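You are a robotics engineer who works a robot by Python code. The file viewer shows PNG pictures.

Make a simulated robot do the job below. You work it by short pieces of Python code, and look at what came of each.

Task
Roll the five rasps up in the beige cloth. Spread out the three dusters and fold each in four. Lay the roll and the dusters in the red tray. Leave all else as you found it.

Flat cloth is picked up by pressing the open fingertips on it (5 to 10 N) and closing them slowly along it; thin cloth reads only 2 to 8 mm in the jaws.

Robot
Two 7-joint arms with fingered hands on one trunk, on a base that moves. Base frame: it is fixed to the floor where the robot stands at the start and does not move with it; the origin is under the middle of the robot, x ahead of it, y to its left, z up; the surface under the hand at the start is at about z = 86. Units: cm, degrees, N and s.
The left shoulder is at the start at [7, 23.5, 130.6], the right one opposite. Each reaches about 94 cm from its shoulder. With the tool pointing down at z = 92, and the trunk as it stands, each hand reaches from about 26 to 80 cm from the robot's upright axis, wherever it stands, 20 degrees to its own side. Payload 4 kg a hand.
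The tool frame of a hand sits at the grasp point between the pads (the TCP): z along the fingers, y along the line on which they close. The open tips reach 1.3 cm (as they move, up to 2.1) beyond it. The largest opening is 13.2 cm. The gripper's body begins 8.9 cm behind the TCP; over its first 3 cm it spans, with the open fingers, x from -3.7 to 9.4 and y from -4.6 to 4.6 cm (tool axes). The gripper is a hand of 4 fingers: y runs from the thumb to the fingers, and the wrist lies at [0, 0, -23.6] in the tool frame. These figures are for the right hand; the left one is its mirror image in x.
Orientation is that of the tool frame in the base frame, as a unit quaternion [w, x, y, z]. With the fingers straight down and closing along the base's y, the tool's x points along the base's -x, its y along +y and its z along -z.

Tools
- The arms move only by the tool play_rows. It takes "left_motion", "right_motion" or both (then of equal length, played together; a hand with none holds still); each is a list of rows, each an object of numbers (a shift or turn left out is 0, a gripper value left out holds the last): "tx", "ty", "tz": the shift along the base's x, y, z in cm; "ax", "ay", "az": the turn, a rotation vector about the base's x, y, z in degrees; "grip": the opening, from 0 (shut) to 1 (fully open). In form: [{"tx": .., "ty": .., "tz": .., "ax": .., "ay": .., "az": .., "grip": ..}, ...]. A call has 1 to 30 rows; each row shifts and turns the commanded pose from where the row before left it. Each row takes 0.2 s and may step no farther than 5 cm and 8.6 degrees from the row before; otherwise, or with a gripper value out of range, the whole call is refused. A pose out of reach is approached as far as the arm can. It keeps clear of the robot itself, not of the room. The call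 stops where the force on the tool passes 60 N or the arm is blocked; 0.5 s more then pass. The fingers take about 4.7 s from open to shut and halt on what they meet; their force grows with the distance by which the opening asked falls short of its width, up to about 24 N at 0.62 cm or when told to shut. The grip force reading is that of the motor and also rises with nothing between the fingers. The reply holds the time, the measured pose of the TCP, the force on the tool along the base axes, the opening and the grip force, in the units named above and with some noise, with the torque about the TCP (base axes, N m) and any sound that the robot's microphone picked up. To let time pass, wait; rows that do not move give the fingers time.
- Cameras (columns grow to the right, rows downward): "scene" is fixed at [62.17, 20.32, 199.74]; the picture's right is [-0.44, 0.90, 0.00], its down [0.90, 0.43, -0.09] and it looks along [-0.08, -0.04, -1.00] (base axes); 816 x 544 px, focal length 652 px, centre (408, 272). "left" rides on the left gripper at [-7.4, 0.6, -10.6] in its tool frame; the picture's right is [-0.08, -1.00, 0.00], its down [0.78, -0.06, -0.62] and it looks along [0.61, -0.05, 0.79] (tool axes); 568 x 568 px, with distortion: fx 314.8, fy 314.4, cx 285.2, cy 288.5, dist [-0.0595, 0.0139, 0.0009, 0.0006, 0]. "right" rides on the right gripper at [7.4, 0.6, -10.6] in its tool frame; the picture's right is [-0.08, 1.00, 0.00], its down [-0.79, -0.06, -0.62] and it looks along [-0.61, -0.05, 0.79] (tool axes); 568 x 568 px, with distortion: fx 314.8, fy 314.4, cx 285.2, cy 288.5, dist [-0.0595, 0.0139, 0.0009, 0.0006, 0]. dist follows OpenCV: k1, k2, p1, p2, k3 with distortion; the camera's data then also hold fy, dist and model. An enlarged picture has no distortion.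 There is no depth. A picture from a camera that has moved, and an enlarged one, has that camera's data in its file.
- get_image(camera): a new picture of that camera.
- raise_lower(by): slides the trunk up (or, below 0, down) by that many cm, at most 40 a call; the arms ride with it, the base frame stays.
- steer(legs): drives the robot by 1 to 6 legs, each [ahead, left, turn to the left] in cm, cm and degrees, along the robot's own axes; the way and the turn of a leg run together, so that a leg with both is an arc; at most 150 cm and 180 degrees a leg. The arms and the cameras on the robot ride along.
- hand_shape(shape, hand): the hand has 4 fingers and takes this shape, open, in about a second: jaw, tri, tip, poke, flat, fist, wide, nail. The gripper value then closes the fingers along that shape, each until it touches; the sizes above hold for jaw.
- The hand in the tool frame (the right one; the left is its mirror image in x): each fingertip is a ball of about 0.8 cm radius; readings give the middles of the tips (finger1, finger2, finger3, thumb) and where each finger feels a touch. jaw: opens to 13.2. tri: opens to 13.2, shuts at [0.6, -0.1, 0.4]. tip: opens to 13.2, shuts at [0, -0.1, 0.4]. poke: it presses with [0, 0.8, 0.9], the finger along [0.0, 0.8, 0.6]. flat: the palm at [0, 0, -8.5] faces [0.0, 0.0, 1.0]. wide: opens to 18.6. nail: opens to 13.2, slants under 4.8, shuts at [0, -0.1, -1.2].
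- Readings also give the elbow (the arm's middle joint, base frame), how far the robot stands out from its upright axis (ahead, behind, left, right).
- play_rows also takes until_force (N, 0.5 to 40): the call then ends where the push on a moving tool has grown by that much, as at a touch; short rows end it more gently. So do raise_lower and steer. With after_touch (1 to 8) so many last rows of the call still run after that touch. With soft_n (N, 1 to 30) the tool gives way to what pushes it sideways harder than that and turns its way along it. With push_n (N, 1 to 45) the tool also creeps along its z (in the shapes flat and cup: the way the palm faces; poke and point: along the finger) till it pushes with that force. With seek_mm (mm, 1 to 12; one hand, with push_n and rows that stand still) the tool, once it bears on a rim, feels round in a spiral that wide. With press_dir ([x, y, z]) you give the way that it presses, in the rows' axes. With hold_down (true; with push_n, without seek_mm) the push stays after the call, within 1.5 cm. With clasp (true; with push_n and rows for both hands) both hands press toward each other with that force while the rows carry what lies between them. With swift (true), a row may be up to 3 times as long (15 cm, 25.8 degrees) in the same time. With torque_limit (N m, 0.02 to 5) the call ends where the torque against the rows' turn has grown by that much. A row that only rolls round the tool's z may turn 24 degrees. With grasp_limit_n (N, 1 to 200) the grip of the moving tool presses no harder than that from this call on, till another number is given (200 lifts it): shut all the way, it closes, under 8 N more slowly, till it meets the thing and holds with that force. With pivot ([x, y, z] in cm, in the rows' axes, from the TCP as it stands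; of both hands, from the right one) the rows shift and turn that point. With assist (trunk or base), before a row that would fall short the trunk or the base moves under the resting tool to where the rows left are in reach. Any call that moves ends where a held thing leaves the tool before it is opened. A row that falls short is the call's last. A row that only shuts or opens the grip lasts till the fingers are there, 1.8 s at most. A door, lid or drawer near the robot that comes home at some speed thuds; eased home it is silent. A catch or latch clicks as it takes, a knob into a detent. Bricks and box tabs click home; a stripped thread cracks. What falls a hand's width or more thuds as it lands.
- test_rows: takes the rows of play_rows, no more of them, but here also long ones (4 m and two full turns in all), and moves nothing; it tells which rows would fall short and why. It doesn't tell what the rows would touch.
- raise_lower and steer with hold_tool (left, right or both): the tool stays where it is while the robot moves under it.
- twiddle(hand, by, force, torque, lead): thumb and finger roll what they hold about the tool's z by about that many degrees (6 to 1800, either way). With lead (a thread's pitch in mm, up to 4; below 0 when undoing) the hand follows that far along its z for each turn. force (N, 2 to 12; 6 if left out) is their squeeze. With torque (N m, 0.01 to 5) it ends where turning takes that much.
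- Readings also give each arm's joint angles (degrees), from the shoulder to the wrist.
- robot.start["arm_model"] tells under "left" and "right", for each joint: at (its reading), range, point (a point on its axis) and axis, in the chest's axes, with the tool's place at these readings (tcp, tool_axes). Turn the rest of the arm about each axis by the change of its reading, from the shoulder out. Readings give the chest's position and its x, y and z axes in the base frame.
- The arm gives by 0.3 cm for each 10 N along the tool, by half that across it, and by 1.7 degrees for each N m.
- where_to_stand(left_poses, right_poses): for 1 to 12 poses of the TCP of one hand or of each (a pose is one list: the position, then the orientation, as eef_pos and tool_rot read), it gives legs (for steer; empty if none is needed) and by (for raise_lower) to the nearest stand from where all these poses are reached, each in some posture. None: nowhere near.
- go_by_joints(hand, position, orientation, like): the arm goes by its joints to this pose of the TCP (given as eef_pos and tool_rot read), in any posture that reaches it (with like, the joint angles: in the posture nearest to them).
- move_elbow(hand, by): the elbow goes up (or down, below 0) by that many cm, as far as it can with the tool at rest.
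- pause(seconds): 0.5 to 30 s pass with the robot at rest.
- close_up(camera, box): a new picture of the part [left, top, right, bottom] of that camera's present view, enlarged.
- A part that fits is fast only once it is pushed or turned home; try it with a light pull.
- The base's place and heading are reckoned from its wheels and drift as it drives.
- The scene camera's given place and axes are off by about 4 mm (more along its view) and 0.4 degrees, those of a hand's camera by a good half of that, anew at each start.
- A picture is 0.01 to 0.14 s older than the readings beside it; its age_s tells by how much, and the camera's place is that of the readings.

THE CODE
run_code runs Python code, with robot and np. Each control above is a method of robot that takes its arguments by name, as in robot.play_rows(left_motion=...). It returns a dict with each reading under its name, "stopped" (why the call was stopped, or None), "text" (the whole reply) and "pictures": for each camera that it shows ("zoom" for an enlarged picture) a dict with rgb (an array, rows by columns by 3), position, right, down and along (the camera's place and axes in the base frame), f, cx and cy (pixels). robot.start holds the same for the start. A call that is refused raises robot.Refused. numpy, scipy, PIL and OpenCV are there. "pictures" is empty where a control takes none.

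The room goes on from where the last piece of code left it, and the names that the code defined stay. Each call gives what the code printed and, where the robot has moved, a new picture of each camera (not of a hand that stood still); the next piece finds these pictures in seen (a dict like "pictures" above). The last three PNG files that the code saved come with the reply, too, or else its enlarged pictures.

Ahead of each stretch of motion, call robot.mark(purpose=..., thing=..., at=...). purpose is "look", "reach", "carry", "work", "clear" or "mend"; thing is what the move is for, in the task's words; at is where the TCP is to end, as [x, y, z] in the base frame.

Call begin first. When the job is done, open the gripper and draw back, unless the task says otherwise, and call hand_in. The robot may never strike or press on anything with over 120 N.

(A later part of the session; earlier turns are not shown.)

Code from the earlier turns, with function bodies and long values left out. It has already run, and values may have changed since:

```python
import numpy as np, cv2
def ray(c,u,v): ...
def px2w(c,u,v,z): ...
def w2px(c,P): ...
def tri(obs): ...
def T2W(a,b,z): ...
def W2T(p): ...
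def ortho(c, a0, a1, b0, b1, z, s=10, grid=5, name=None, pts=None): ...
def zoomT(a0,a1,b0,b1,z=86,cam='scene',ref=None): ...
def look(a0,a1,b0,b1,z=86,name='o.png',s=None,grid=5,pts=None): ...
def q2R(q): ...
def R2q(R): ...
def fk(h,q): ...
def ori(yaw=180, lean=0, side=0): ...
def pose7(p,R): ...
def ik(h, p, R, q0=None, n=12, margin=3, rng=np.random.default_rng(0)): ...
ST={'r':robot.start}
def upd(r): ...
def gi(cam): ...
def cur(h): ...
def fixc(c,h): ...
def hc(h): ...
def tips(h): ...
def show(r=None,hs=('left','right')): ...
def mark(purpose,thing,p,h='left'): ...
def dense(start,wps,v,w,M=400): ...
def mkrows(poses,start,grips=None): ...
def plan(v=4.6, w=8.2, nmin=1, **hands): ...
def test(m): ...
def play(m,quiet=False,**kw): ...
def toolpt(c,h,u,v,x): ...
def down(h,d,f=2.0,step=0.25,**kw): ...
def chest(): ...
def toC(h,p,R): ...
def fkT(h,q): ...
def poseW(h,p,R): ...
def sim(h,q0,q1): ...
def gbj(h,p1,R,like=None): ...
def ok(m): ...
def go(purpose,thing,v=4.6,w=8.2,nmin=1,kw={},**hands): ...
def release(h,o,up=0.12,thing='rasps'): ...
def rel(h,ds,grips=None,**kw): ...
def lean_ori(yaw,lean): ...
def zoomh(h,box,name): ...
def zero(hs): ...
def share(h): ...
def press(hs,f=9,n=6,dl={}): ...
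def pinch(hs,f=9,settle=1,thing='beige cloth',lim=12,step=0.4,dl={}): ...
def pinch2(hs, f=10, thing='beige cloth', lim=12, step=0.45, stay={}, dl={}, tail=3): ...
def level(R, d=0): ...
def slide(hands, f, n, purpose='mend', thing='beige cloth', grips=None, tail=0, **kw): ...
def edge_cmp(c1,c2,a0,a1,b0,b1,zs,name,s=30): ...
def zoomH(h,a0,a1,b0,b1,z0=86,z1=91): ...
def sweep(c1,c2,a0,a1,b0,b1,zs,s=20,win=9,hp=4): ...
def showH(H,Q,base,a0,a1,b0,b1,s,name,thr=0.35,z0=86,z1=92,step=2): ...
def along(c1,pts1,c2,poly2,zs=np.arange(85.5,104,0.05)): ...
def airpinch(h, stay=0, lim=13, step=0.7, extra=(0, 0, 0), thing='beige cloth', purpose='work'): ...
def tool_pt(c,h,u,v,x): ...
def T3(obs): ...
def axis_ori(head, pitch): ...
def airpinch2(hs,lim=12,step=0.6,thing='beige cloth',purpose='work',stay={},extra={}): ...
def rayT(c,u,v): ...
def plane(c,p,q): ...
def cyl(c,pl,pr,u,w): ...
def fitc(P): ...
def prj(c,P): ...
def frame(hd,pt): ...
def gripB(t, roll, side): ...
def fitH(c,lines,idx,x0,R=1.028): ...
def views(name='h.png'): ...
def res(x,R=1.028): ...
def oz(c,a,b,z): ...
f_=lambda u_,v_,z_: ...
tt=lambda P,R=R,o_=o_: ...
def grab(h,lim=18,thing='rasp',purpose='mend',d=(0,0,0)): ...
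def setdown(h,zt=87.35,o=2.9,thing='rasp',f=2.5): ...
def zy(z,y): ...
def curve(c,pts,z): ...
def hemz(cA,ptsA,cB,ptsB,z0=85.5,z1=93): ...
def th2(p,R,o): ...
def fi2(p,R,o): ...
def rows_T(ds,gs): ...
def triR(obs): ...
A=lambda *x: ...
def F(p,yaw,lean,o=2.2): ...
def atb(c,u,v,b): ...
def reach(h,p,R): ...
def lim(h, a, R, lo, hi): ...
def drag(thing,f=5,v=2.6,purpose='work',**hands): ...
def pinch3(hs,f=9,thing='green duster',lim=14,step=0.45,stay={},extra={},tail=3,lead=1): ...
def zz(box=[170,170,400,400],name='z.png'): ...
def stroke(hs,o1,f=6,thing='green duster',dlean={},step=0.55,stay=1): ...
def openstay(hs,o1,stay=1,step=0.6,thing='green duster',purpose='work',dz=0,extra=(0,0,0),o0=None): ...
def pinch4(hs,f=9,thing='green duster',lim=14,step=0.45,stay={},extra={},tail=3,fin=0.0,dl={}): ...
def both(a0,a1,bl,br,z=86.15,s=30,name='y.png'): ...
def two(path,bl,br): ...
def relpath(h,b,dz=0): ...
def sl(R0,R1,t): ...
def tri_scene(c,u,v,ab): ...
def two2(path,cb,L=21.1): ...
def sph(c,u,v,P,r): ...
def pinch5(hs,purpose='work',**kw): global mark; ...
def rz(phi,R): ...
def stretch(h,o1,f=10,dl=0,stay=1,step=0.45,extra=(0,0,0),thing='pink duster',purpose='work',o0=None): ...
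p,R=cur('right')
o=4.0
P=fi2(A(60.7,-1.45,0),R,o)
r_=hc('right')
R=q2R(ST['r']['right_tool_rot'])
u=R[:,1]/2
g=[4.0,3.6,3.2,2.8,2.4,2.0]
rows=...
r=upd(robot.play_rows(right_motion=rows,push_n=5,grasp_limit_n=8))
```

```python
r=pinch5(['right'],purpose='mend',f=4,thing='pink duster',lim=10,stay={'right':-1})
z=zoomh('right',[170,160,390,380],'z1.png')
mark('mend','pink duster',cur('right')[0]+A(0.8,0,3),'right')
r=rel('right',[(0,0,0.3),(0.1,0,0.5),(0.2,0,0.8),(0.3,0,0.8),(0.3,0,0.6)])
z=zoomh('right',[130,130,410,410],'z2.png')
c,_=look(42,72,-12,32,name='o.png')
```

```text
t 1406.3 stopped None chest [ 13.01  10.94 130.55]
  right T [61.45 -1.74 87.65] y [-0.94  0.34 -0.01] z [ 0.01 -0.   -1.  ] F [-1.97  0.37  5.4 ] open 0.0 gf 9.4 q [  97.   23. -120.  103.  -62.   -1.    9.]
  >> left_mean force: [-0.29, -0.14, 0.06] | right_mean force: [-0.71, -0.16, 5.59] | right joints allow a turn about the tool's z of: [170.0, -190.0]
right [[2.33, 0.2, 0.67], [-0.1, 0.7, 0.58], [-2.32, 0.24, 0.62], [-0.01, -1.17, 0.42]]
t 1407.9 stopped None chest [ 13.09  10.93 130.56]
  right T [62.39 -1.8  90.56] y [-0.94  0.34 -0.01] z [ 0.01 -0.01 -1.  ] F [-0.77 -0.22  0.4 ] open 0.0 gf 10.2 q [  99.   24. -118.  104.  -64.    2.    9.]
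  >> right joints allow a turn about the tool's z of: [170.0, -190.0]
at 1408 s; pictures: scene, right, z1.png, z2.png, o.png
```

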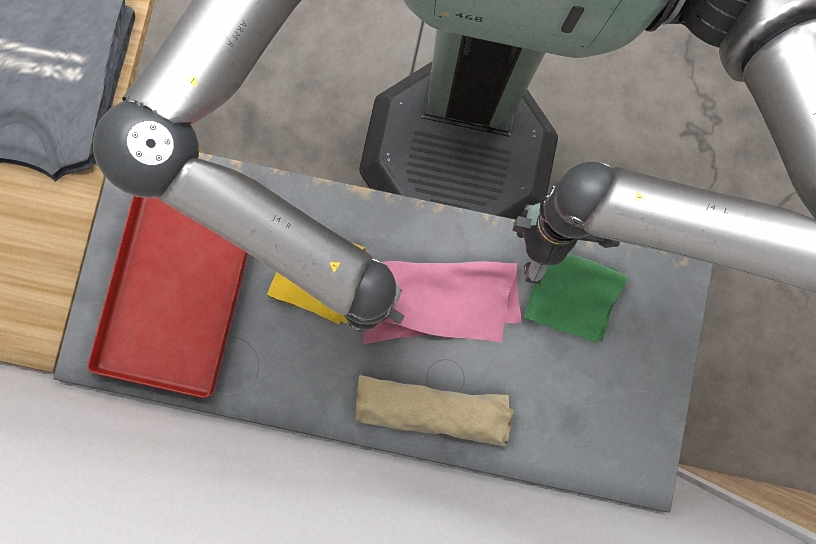

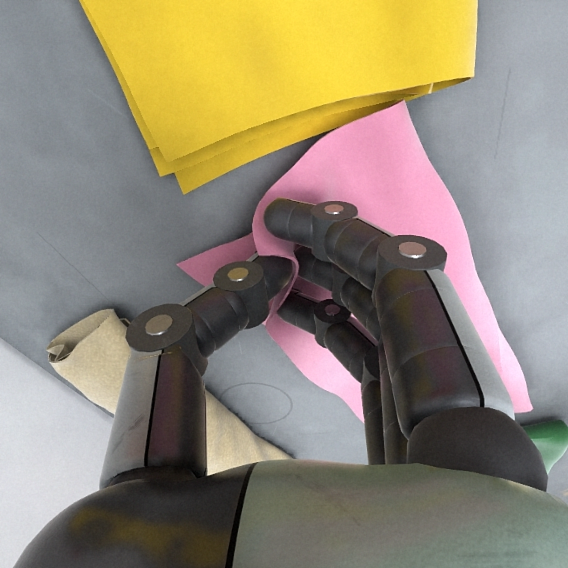

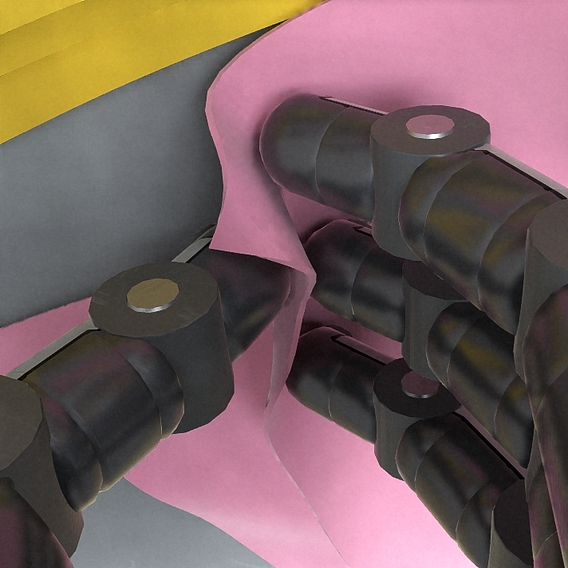

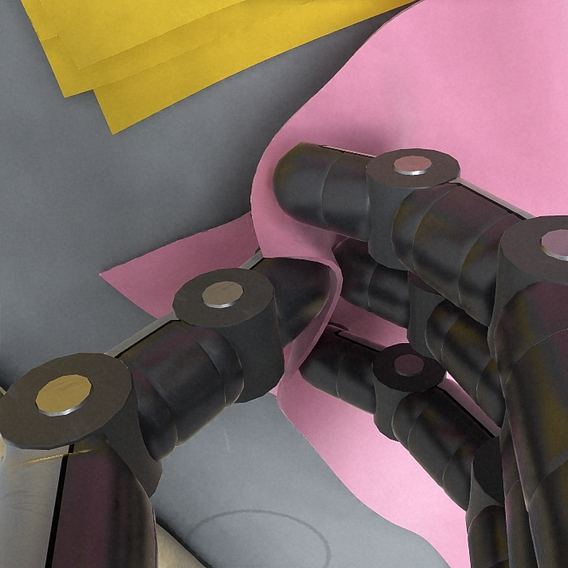

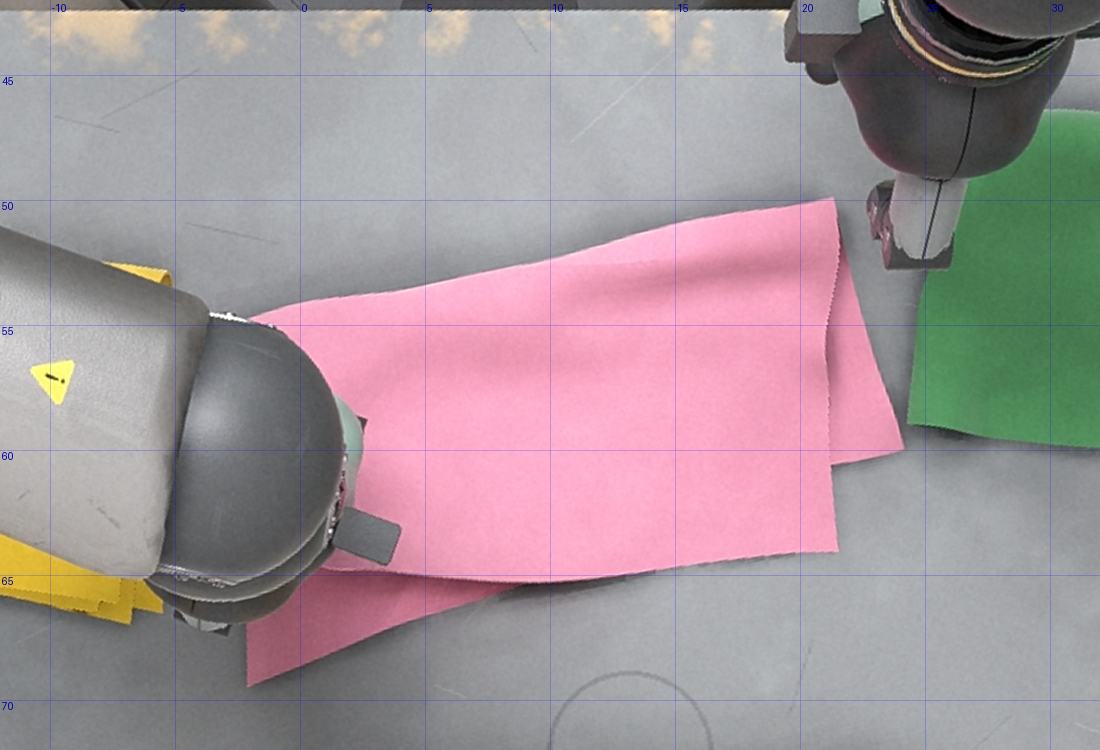

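```python
r=go('mend','pink duster',v=1.2,w=3.5,right=[(A(64.6,0.4,89.8),ori(175,0.8),None)])
r_=hc('right');ortho(r_,50,74,-10,14,86.4,s=36,grid=1,name='z.png',pts=[t[:2] for t in tips('right')])
c,_=look(42,76,-12,32,name='o.png')
```

```text
t 1409.9 stopped None chest [ 13.09  10.94 130.56]
  right T [64.67  0.44 89.78] y [-1.    0.09 -0.02] z [ 0.02 -0.   -1.  ] F [-0.34 -0.54  0.5 ] open 0.0 gf 9.6 q [  99.   18. -120.   97.  -62.    4.   -7.]
  >> right joints allow a turn about the tool's z of: [180.0, -170.0]
at 1410 s; pictures: scene, right, z.png, o.png
```

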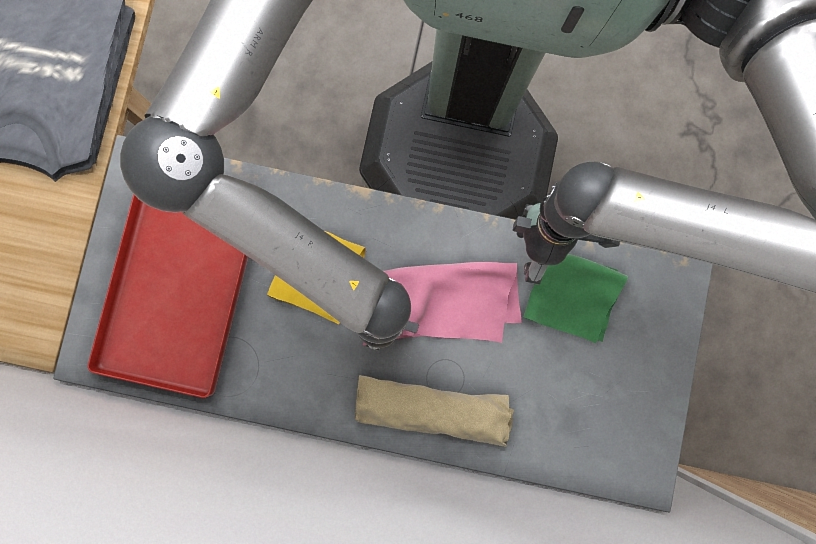

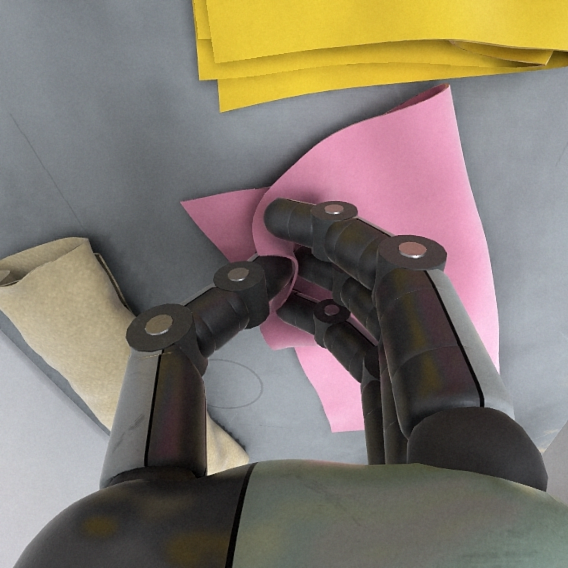

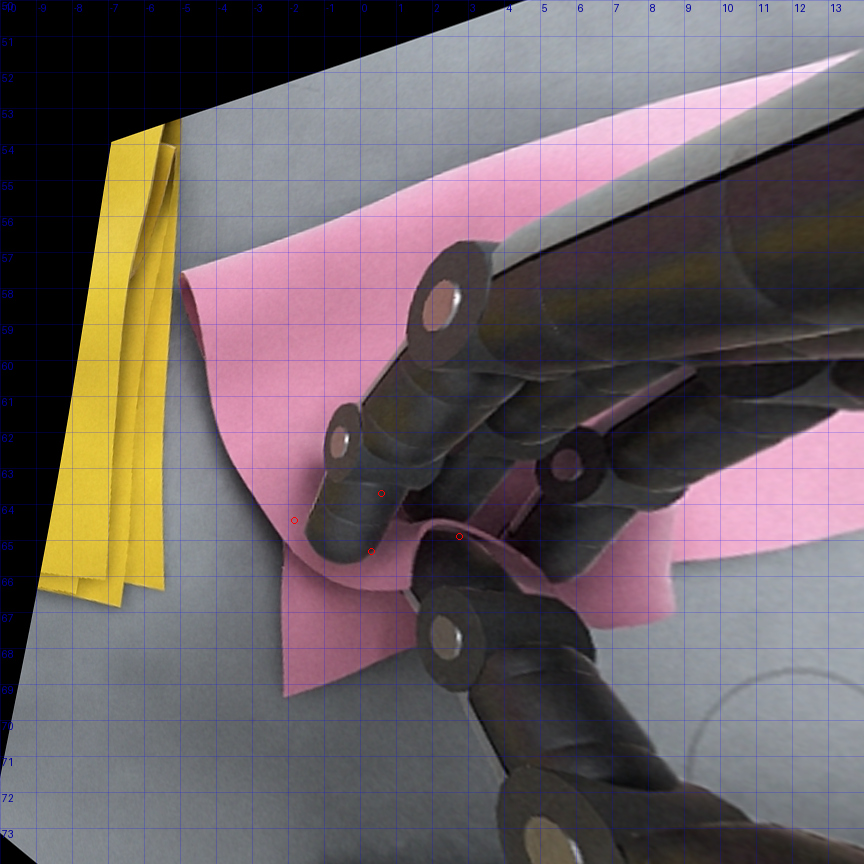

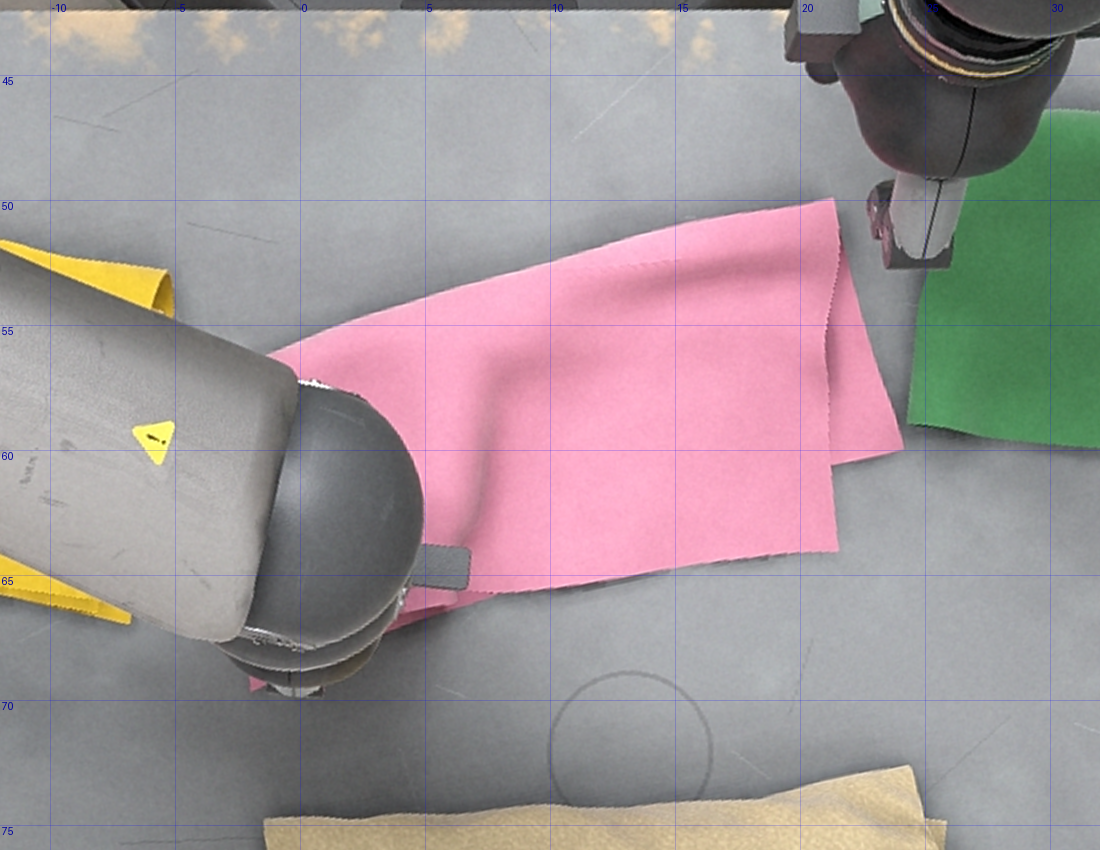

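```python
R=ori(212,-20,0);o=3.0
P=th2(A(63.05,20.4,87.9),R,o)
pl,Rl=cur('left')
r=go('mend','pink duster',v=3,w=7,left=[(P+A(-1,0.3,4),R,o),(P,R,o)],right=[(A(64.9,0.4,89.0),ori(176,0.8),None),(A(65.1,0.4,88.2),ori(177,0.8),None)])
print(tips('left'));zero(['left'])
l_=hc('left');ortho(l_,52,70,12,30,86.3,s=45,grid=1,name='z.png',pts=[t[:2] for t in tips('left')])
c,_=look(42,76,-12,32,name='o.png')
```

```text
t 1412.4 stopped None chest [ 13.16  10.92 130.52]
  left T [61.18 19.1  88.96] y [-0.8  -0.53  0.29] z [-0.34  0.   -0.94] F [-0.39  0.09  0.1 ] open 2.99 gf 0.0 q [  96.   13. -123.   83.  -67.   28.   10.]
  right T [65.1   0.31 88.17] y [-1.    0.06 -0.  ] z [ 0.  0. -1.] F [-0.85 -0.1   1.1 ] open 0.0 gf 10.4 q [  97.   18. -120.   94.  -61.    4.  -11.]
  >> left joints allow a turn about the tool's z of: [190.0, -170.0] | right joints allow a turn about the tool's z of: [190.0, -170.0]
[[58.06 19.86 89.57]
 [59.17 17.83 89.17]
 [60.28 15.89 88.71]
 [62.98 20.44 87.84]]
at 1412 s; pictures: scene, right, left, z.png, o.png
```

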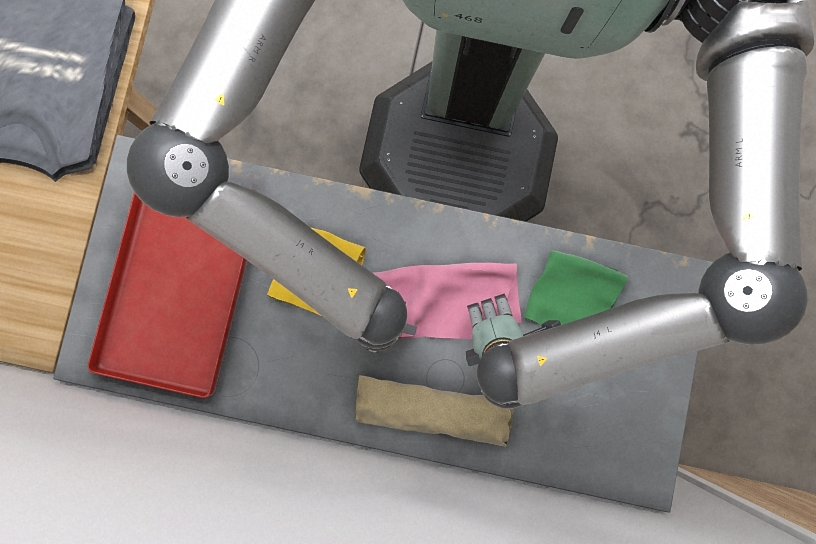

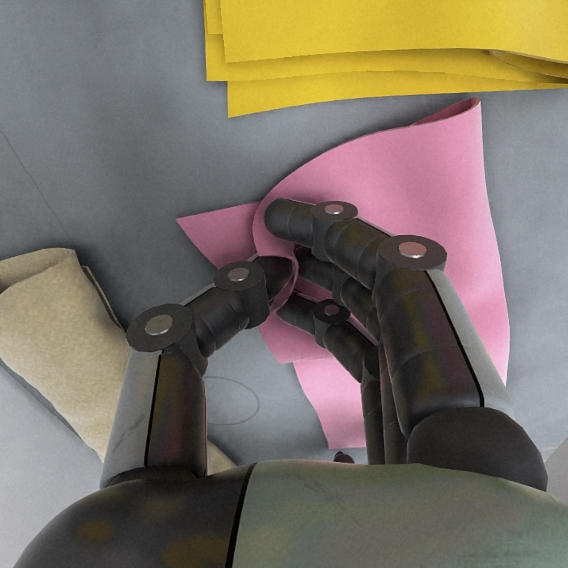

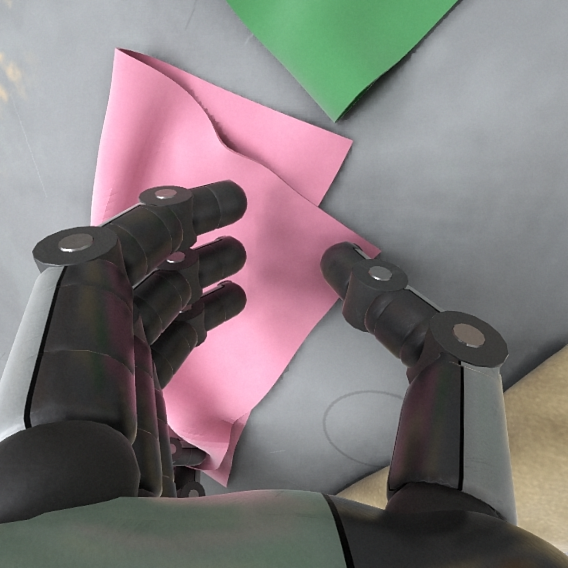

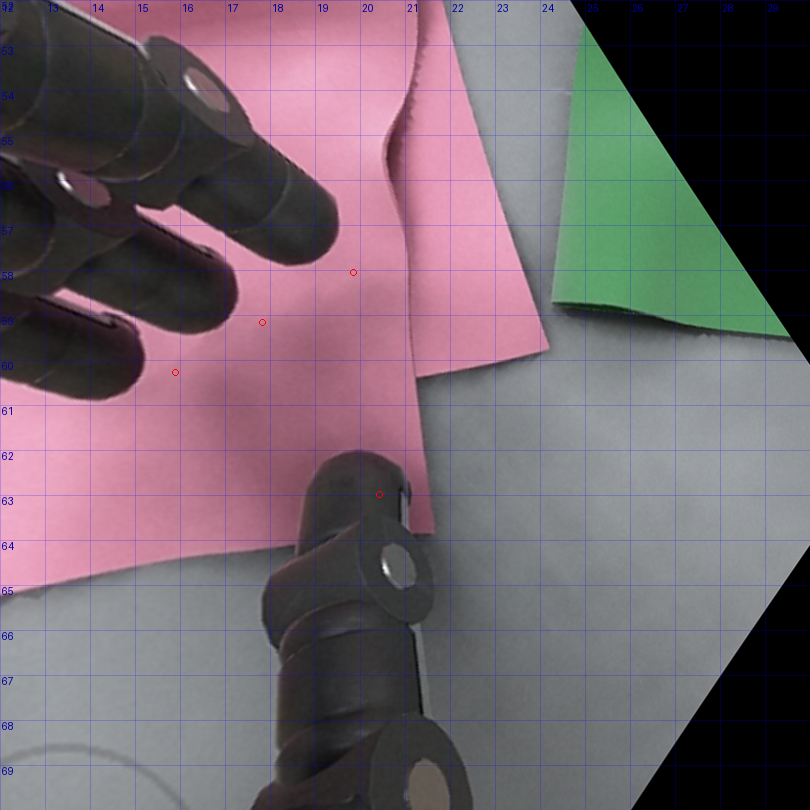

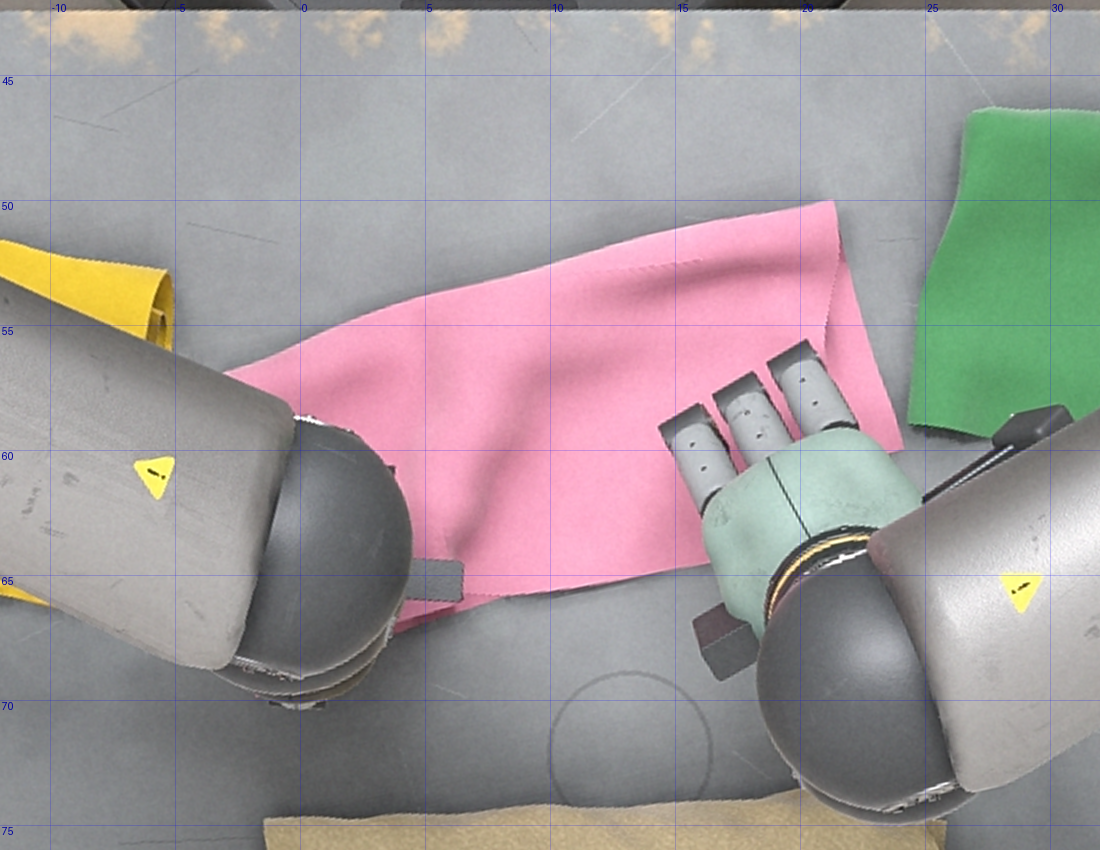

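```python
mark('mend','pink duster',cur('left')[0]+A(0,0,-0.8),'left')
r=rel('left',[(0.1,0,-0.35),(0.1,0,-0.3)])
r=press(['left'],7,5);print(tips('left'))
p,R=cur('left');y0=np.degrees(np.arctan2(R[1,1],R[0,1]))%360
r=drag('pink duster',f=7,v=0.7,purpose='mend',left=[(p[0]-0.9,p[1]+1.9,y0+4),(p[0]-2.3,p[1]+2.8,y0+9)]);print(tips('left'))
l_=hc('left');ortho(l_,48,70,10,30,86.3,s=40,grid=1,name='z.png',pts=[t[:2] for t in tips('left')])
c,_=look(42,76,-12,32,name='o.png')
```

```text
t 1413.2 stopped None chest [ 13.17  10.92 130.52]
  left T [61.47 19.08 88.29] y [-0.8  -0.53  0.29] z [-0.34  0.   -0.94] F [-0.56 -0.17  0.  ] open 2.99 gf 0.0 q [  96.   12. -123.   82.  -67.   28.    9.]
  >> left joints allow a turn about the tool's z of: [190.0, -170.0]
left thumb share,F,x (1.1, 7.4, 0.7) z 87.95 tips z [0.5  0.48 0.53 0.26] [0.14, -0.22, 0.03] None
[[58.25 19.85 88.54]
 [59.37 17.82 88.15]
 [60.48 15.88 87.69]
 [63.15 20.26 87.04]]
t 1416.3 stopped None chest [ 13.12  10.93 130.51]
  left T [59.18 21.75 88.17] y [-0.71 -0.65  0.29] z [-0.34 -0.05 -0.94] F [ 1.18 -1.52  5.9 ] open 3.09 gf 0.1 q [  95.   22. -121.   90.  -66.   23.   18.]
  >> left joints allow a turn about the tool's z of: [200.0, -160.0]
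[[55.98 22.02 88.77]
 [57.4  20.18 88.38]
 [58.8  18.44 87.92]
 [60.8  23.38 87.05]]
at 1416 s; pictures: scene, left, z.png, o.png
```

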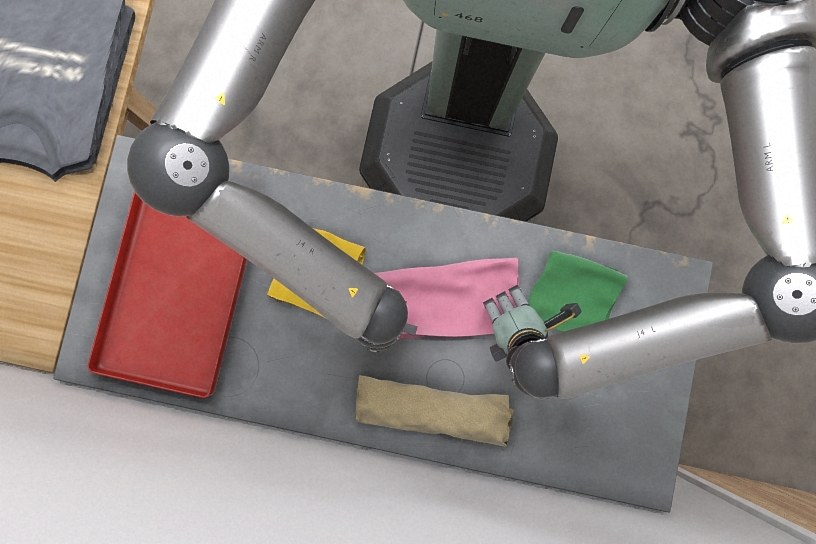

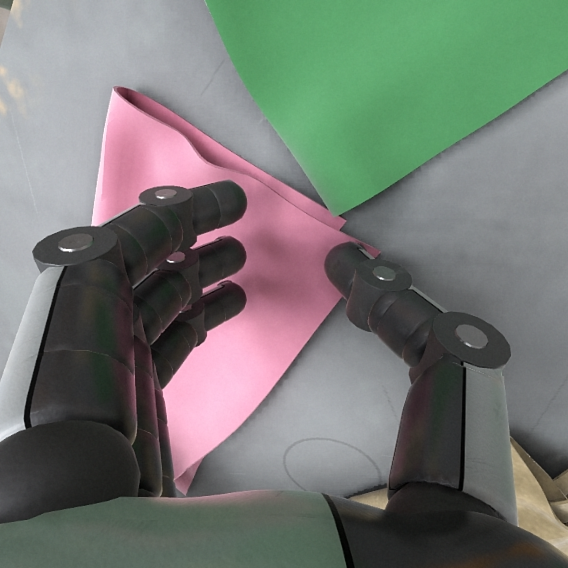

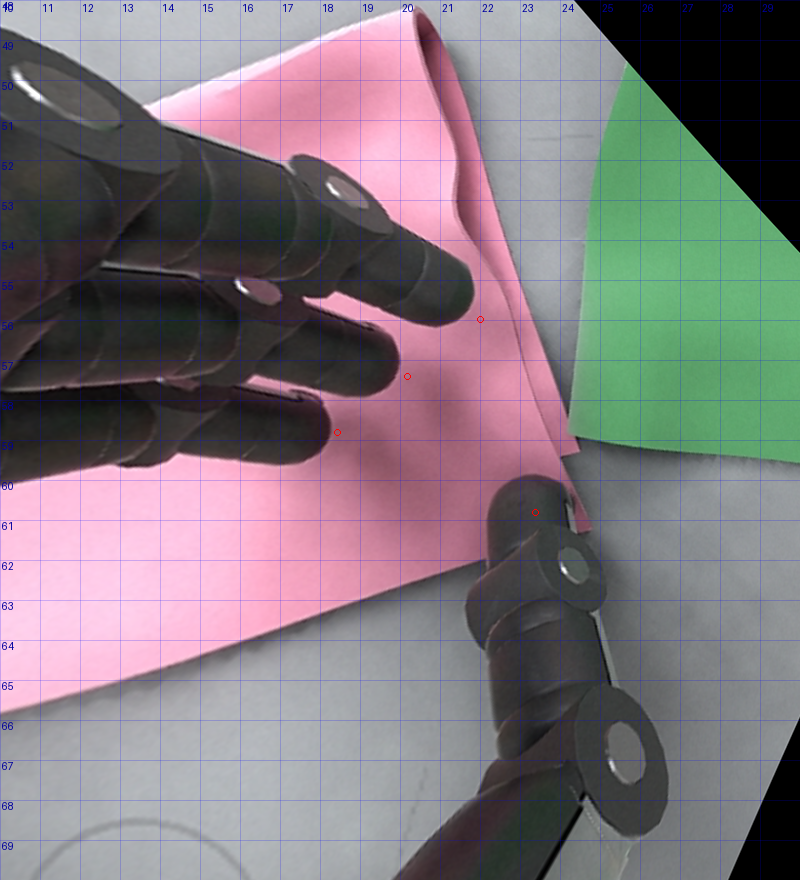

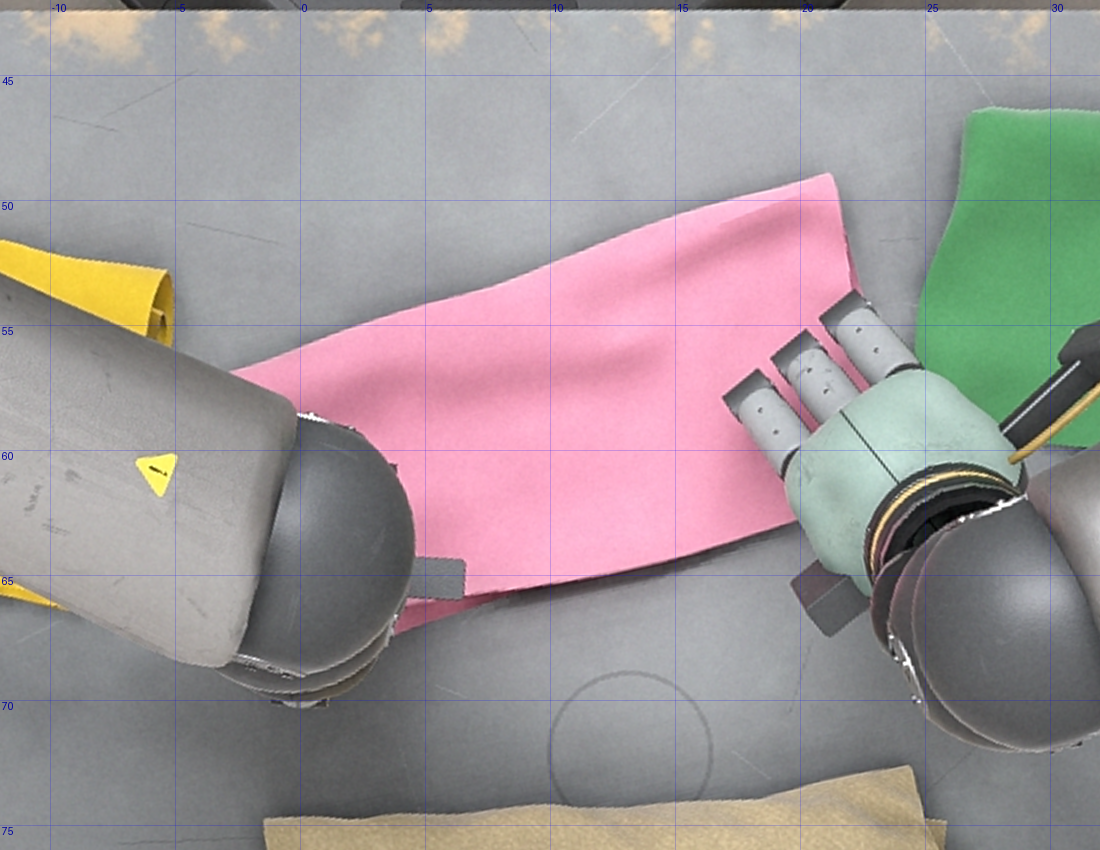

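```python
mark('clear','pink duster',cur('right')[0],'right')
r=rel('right',[(0.1,0,-0.3)])
r=openstay(['right'],4.0,stay=-1,step=0.7,thing='pink duster',purpose='clear',o0=0.5)
z=zoomh('right',[130,130,410,410],'z2.png')
mark('clear','pink duster',cur('left')[0]+A(0,0,8),'left')
r=upd(robot.play_rows(left_motion=[{'tz':0.8},{'tz':1.5},{'tz':2.5}],right_motion=[{'tz':0.8},{'tz':1.5},{'tz':2.5}]))
r=go('clear','pink duster',v=4,w=8,left=[(A(57,30,99),ori(195,-3),4.4)],right=[(A(62,-2,97),ori(170,2),4.4)])
r_=hc('right');ortho(r_,50,74,-10,14,86.4,s=36,grid=1,name='z.png')
c,_=look(42,76,-12,32,name='o.png')
```

```text
t 1417.0 stopped None chest [ 13.14  10.94 130.51]
  right T [65.15  0.41 87.86] y [-1.    0.05 -0.  ] z [ 0.  0. -1.] F [-0.47  0.63  1.9 ] open 0.0 gf 10.0 q [  97.   18. -121.   94.  -61.    4.  -11.]
  >> right joints allow a turn about the tool's z of: [190.0, -170.0]
t 1418.7 stopped None chest [ 13.15  10.93 130.51]
  right T [66.83  0.25 87.89] y [-1.    0.05 -0.  ] z [ 0.  0. -1.] F [-0.53 -0.49  0.1 ] open 3.66 gf 0.0 q [  97.   17. -121.   90.  -61.    6.  -13.]
  >> right joints allow a turn about the tool's z of: [190.0, -170.0]
t 1421.6 stopped None chest [ 13.12  10.95 130.57]
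  left T [57.01 30.05 98.91] y [-0.96 -0.26  0.05] z [-0.05 -0.   -1.  ] F [-0.21 -0.46  0.  ] open 4.33 gf 0.0 q [ 114.   41. -121.  121.  -69.   10.    2.]
  right T [62.07 -2.02 96.99] y [-0.98  0.17 -0.04] z [ 0.04  0.   -1.  ] F [-0.32  0.39  0.6 ] open 4.27 gf 0.0 q [ 107.   26. -116.  110.  -68.    6.    2.]
  >> left joints allow a turn about the tool's z of: [180.0, -170.0] | right joints allow a turn about the tool's z of: [170.0, -180.0]
at 1422 s; pictures: scene, right, left, z2.png, z.png, o.png
```

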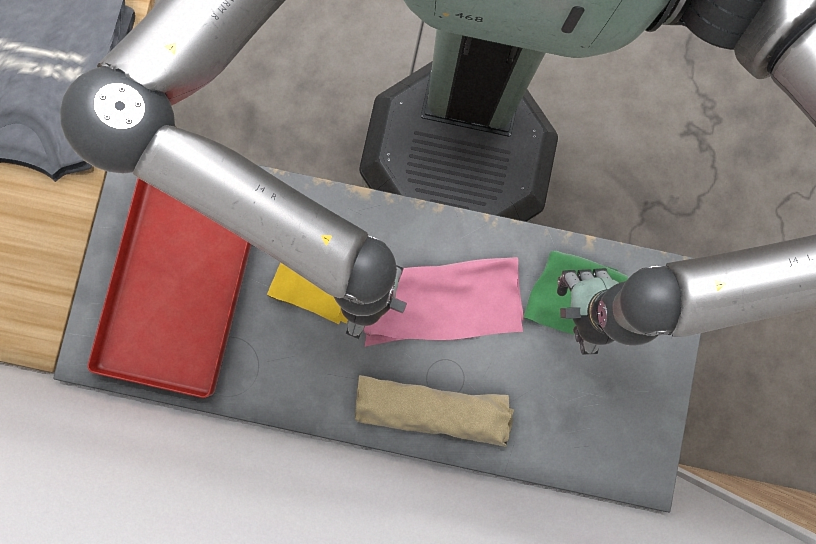

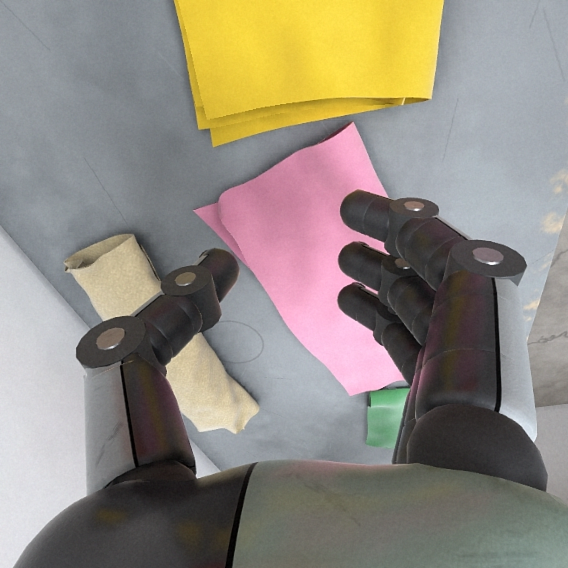

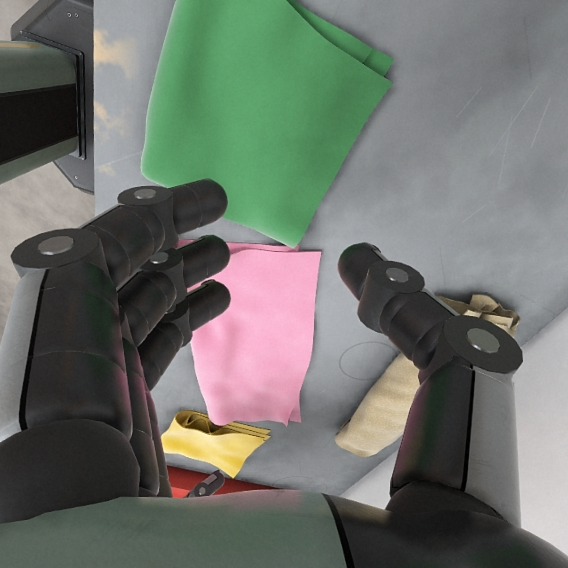

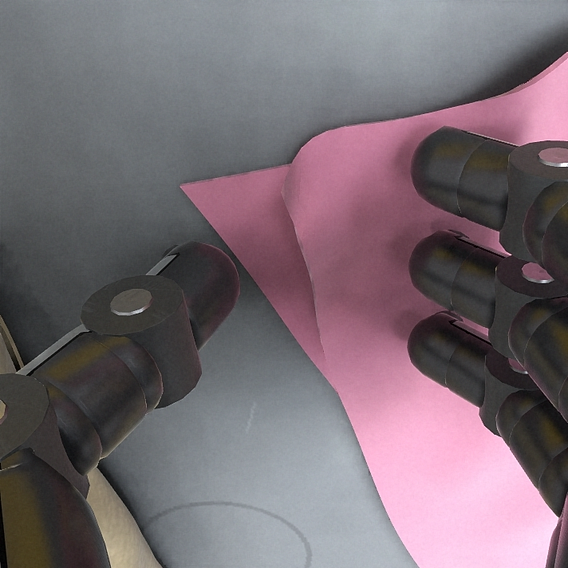

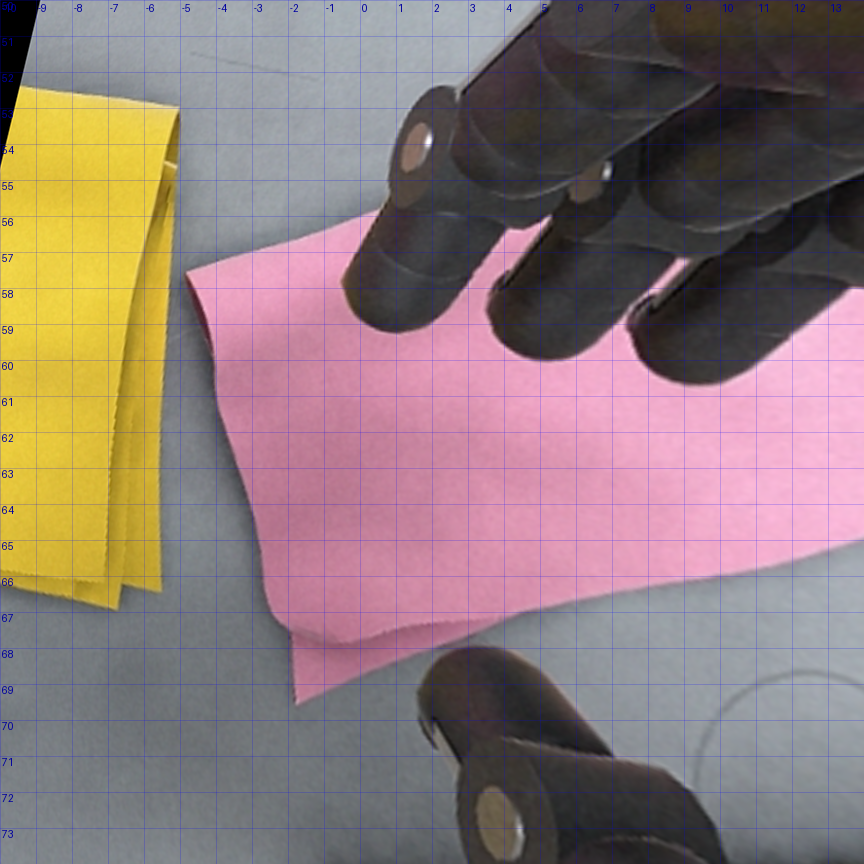

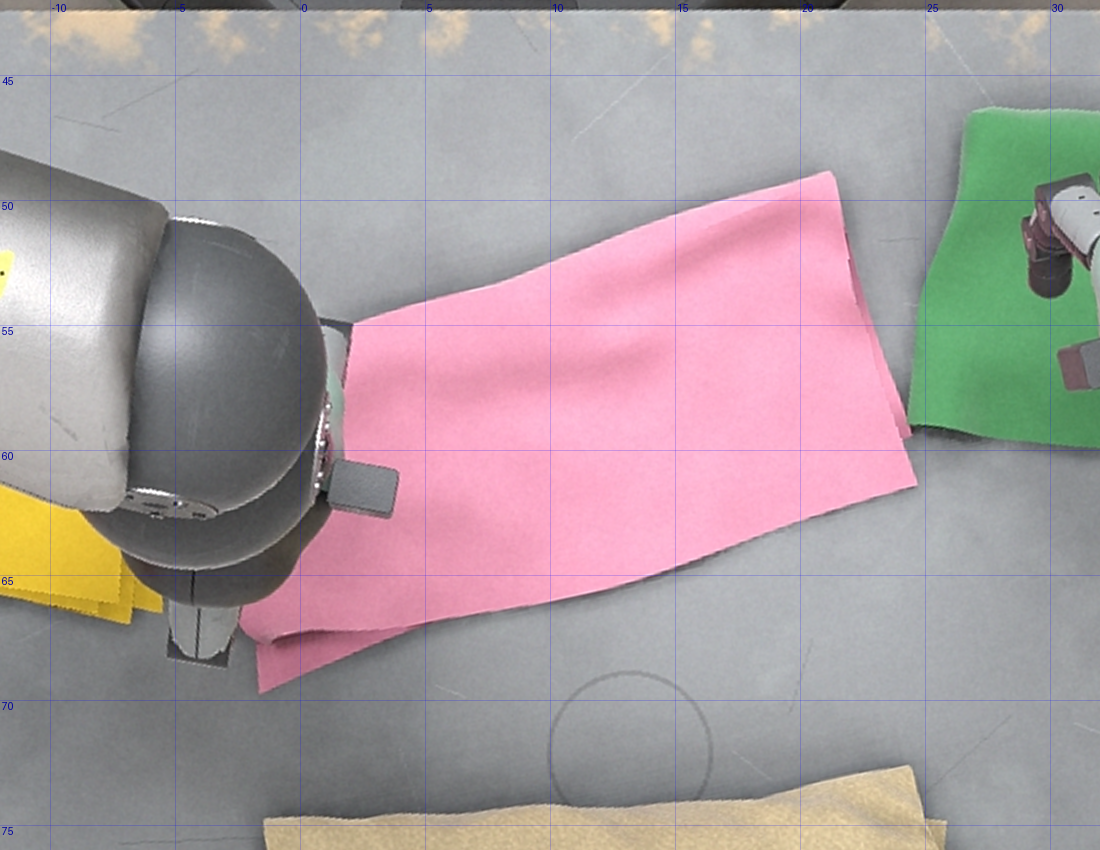

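```python
R=ori(108,0);o=4.4
r=go('reach','pink duster',v=3.5,w=8,right=[(A(59.5,6,94),ori(130,0),o),(A(58.3,9.55,90.3),R,o)],left=[(A(56,34,100),ori(188,0),4.4),(A(55,36,100),ori(182,0),4.4)])
zero(['right'])
r_=hc('right');ortho(r_,46,72,-6,26,86.5,s=30,grid=2,name='z.png',pts=[t[:2] for t in tips('right')])
c,_=look(42,76,-12,32,name='o.png',pts=[t[:2] for t in tips('right')])
```

```text
t 1424.8 stopped None chest [ 13.06  11.07 130.58]
  right T [58.31  9.51 90.26] y [-0.31  0.95 -0.  ] z [-0.01 -0.   -1.  ] F [-0.75  0.29  1.3 ] open 4.27 gf 0.1 q [  93.    9. -109.   99.  -71.    0.   71.]
  left T [ 55.    35.86 100.02] y [-1.   -0.04  0.  ] z [-0. -0. -1.] F [-0.36 -0.22  0.1 ] open 4.33 gf 0.0 q [ 119.   53. -124.  128.  -71.    7.  -17.]
  >> left joints allow a turn about the tool's z of: [150.0, -190.0] | right joints allow a turn about the tool's z of: [100.0, -260.0]
at 1425 s; pictures: scene, right, left, z.png, o.png
```

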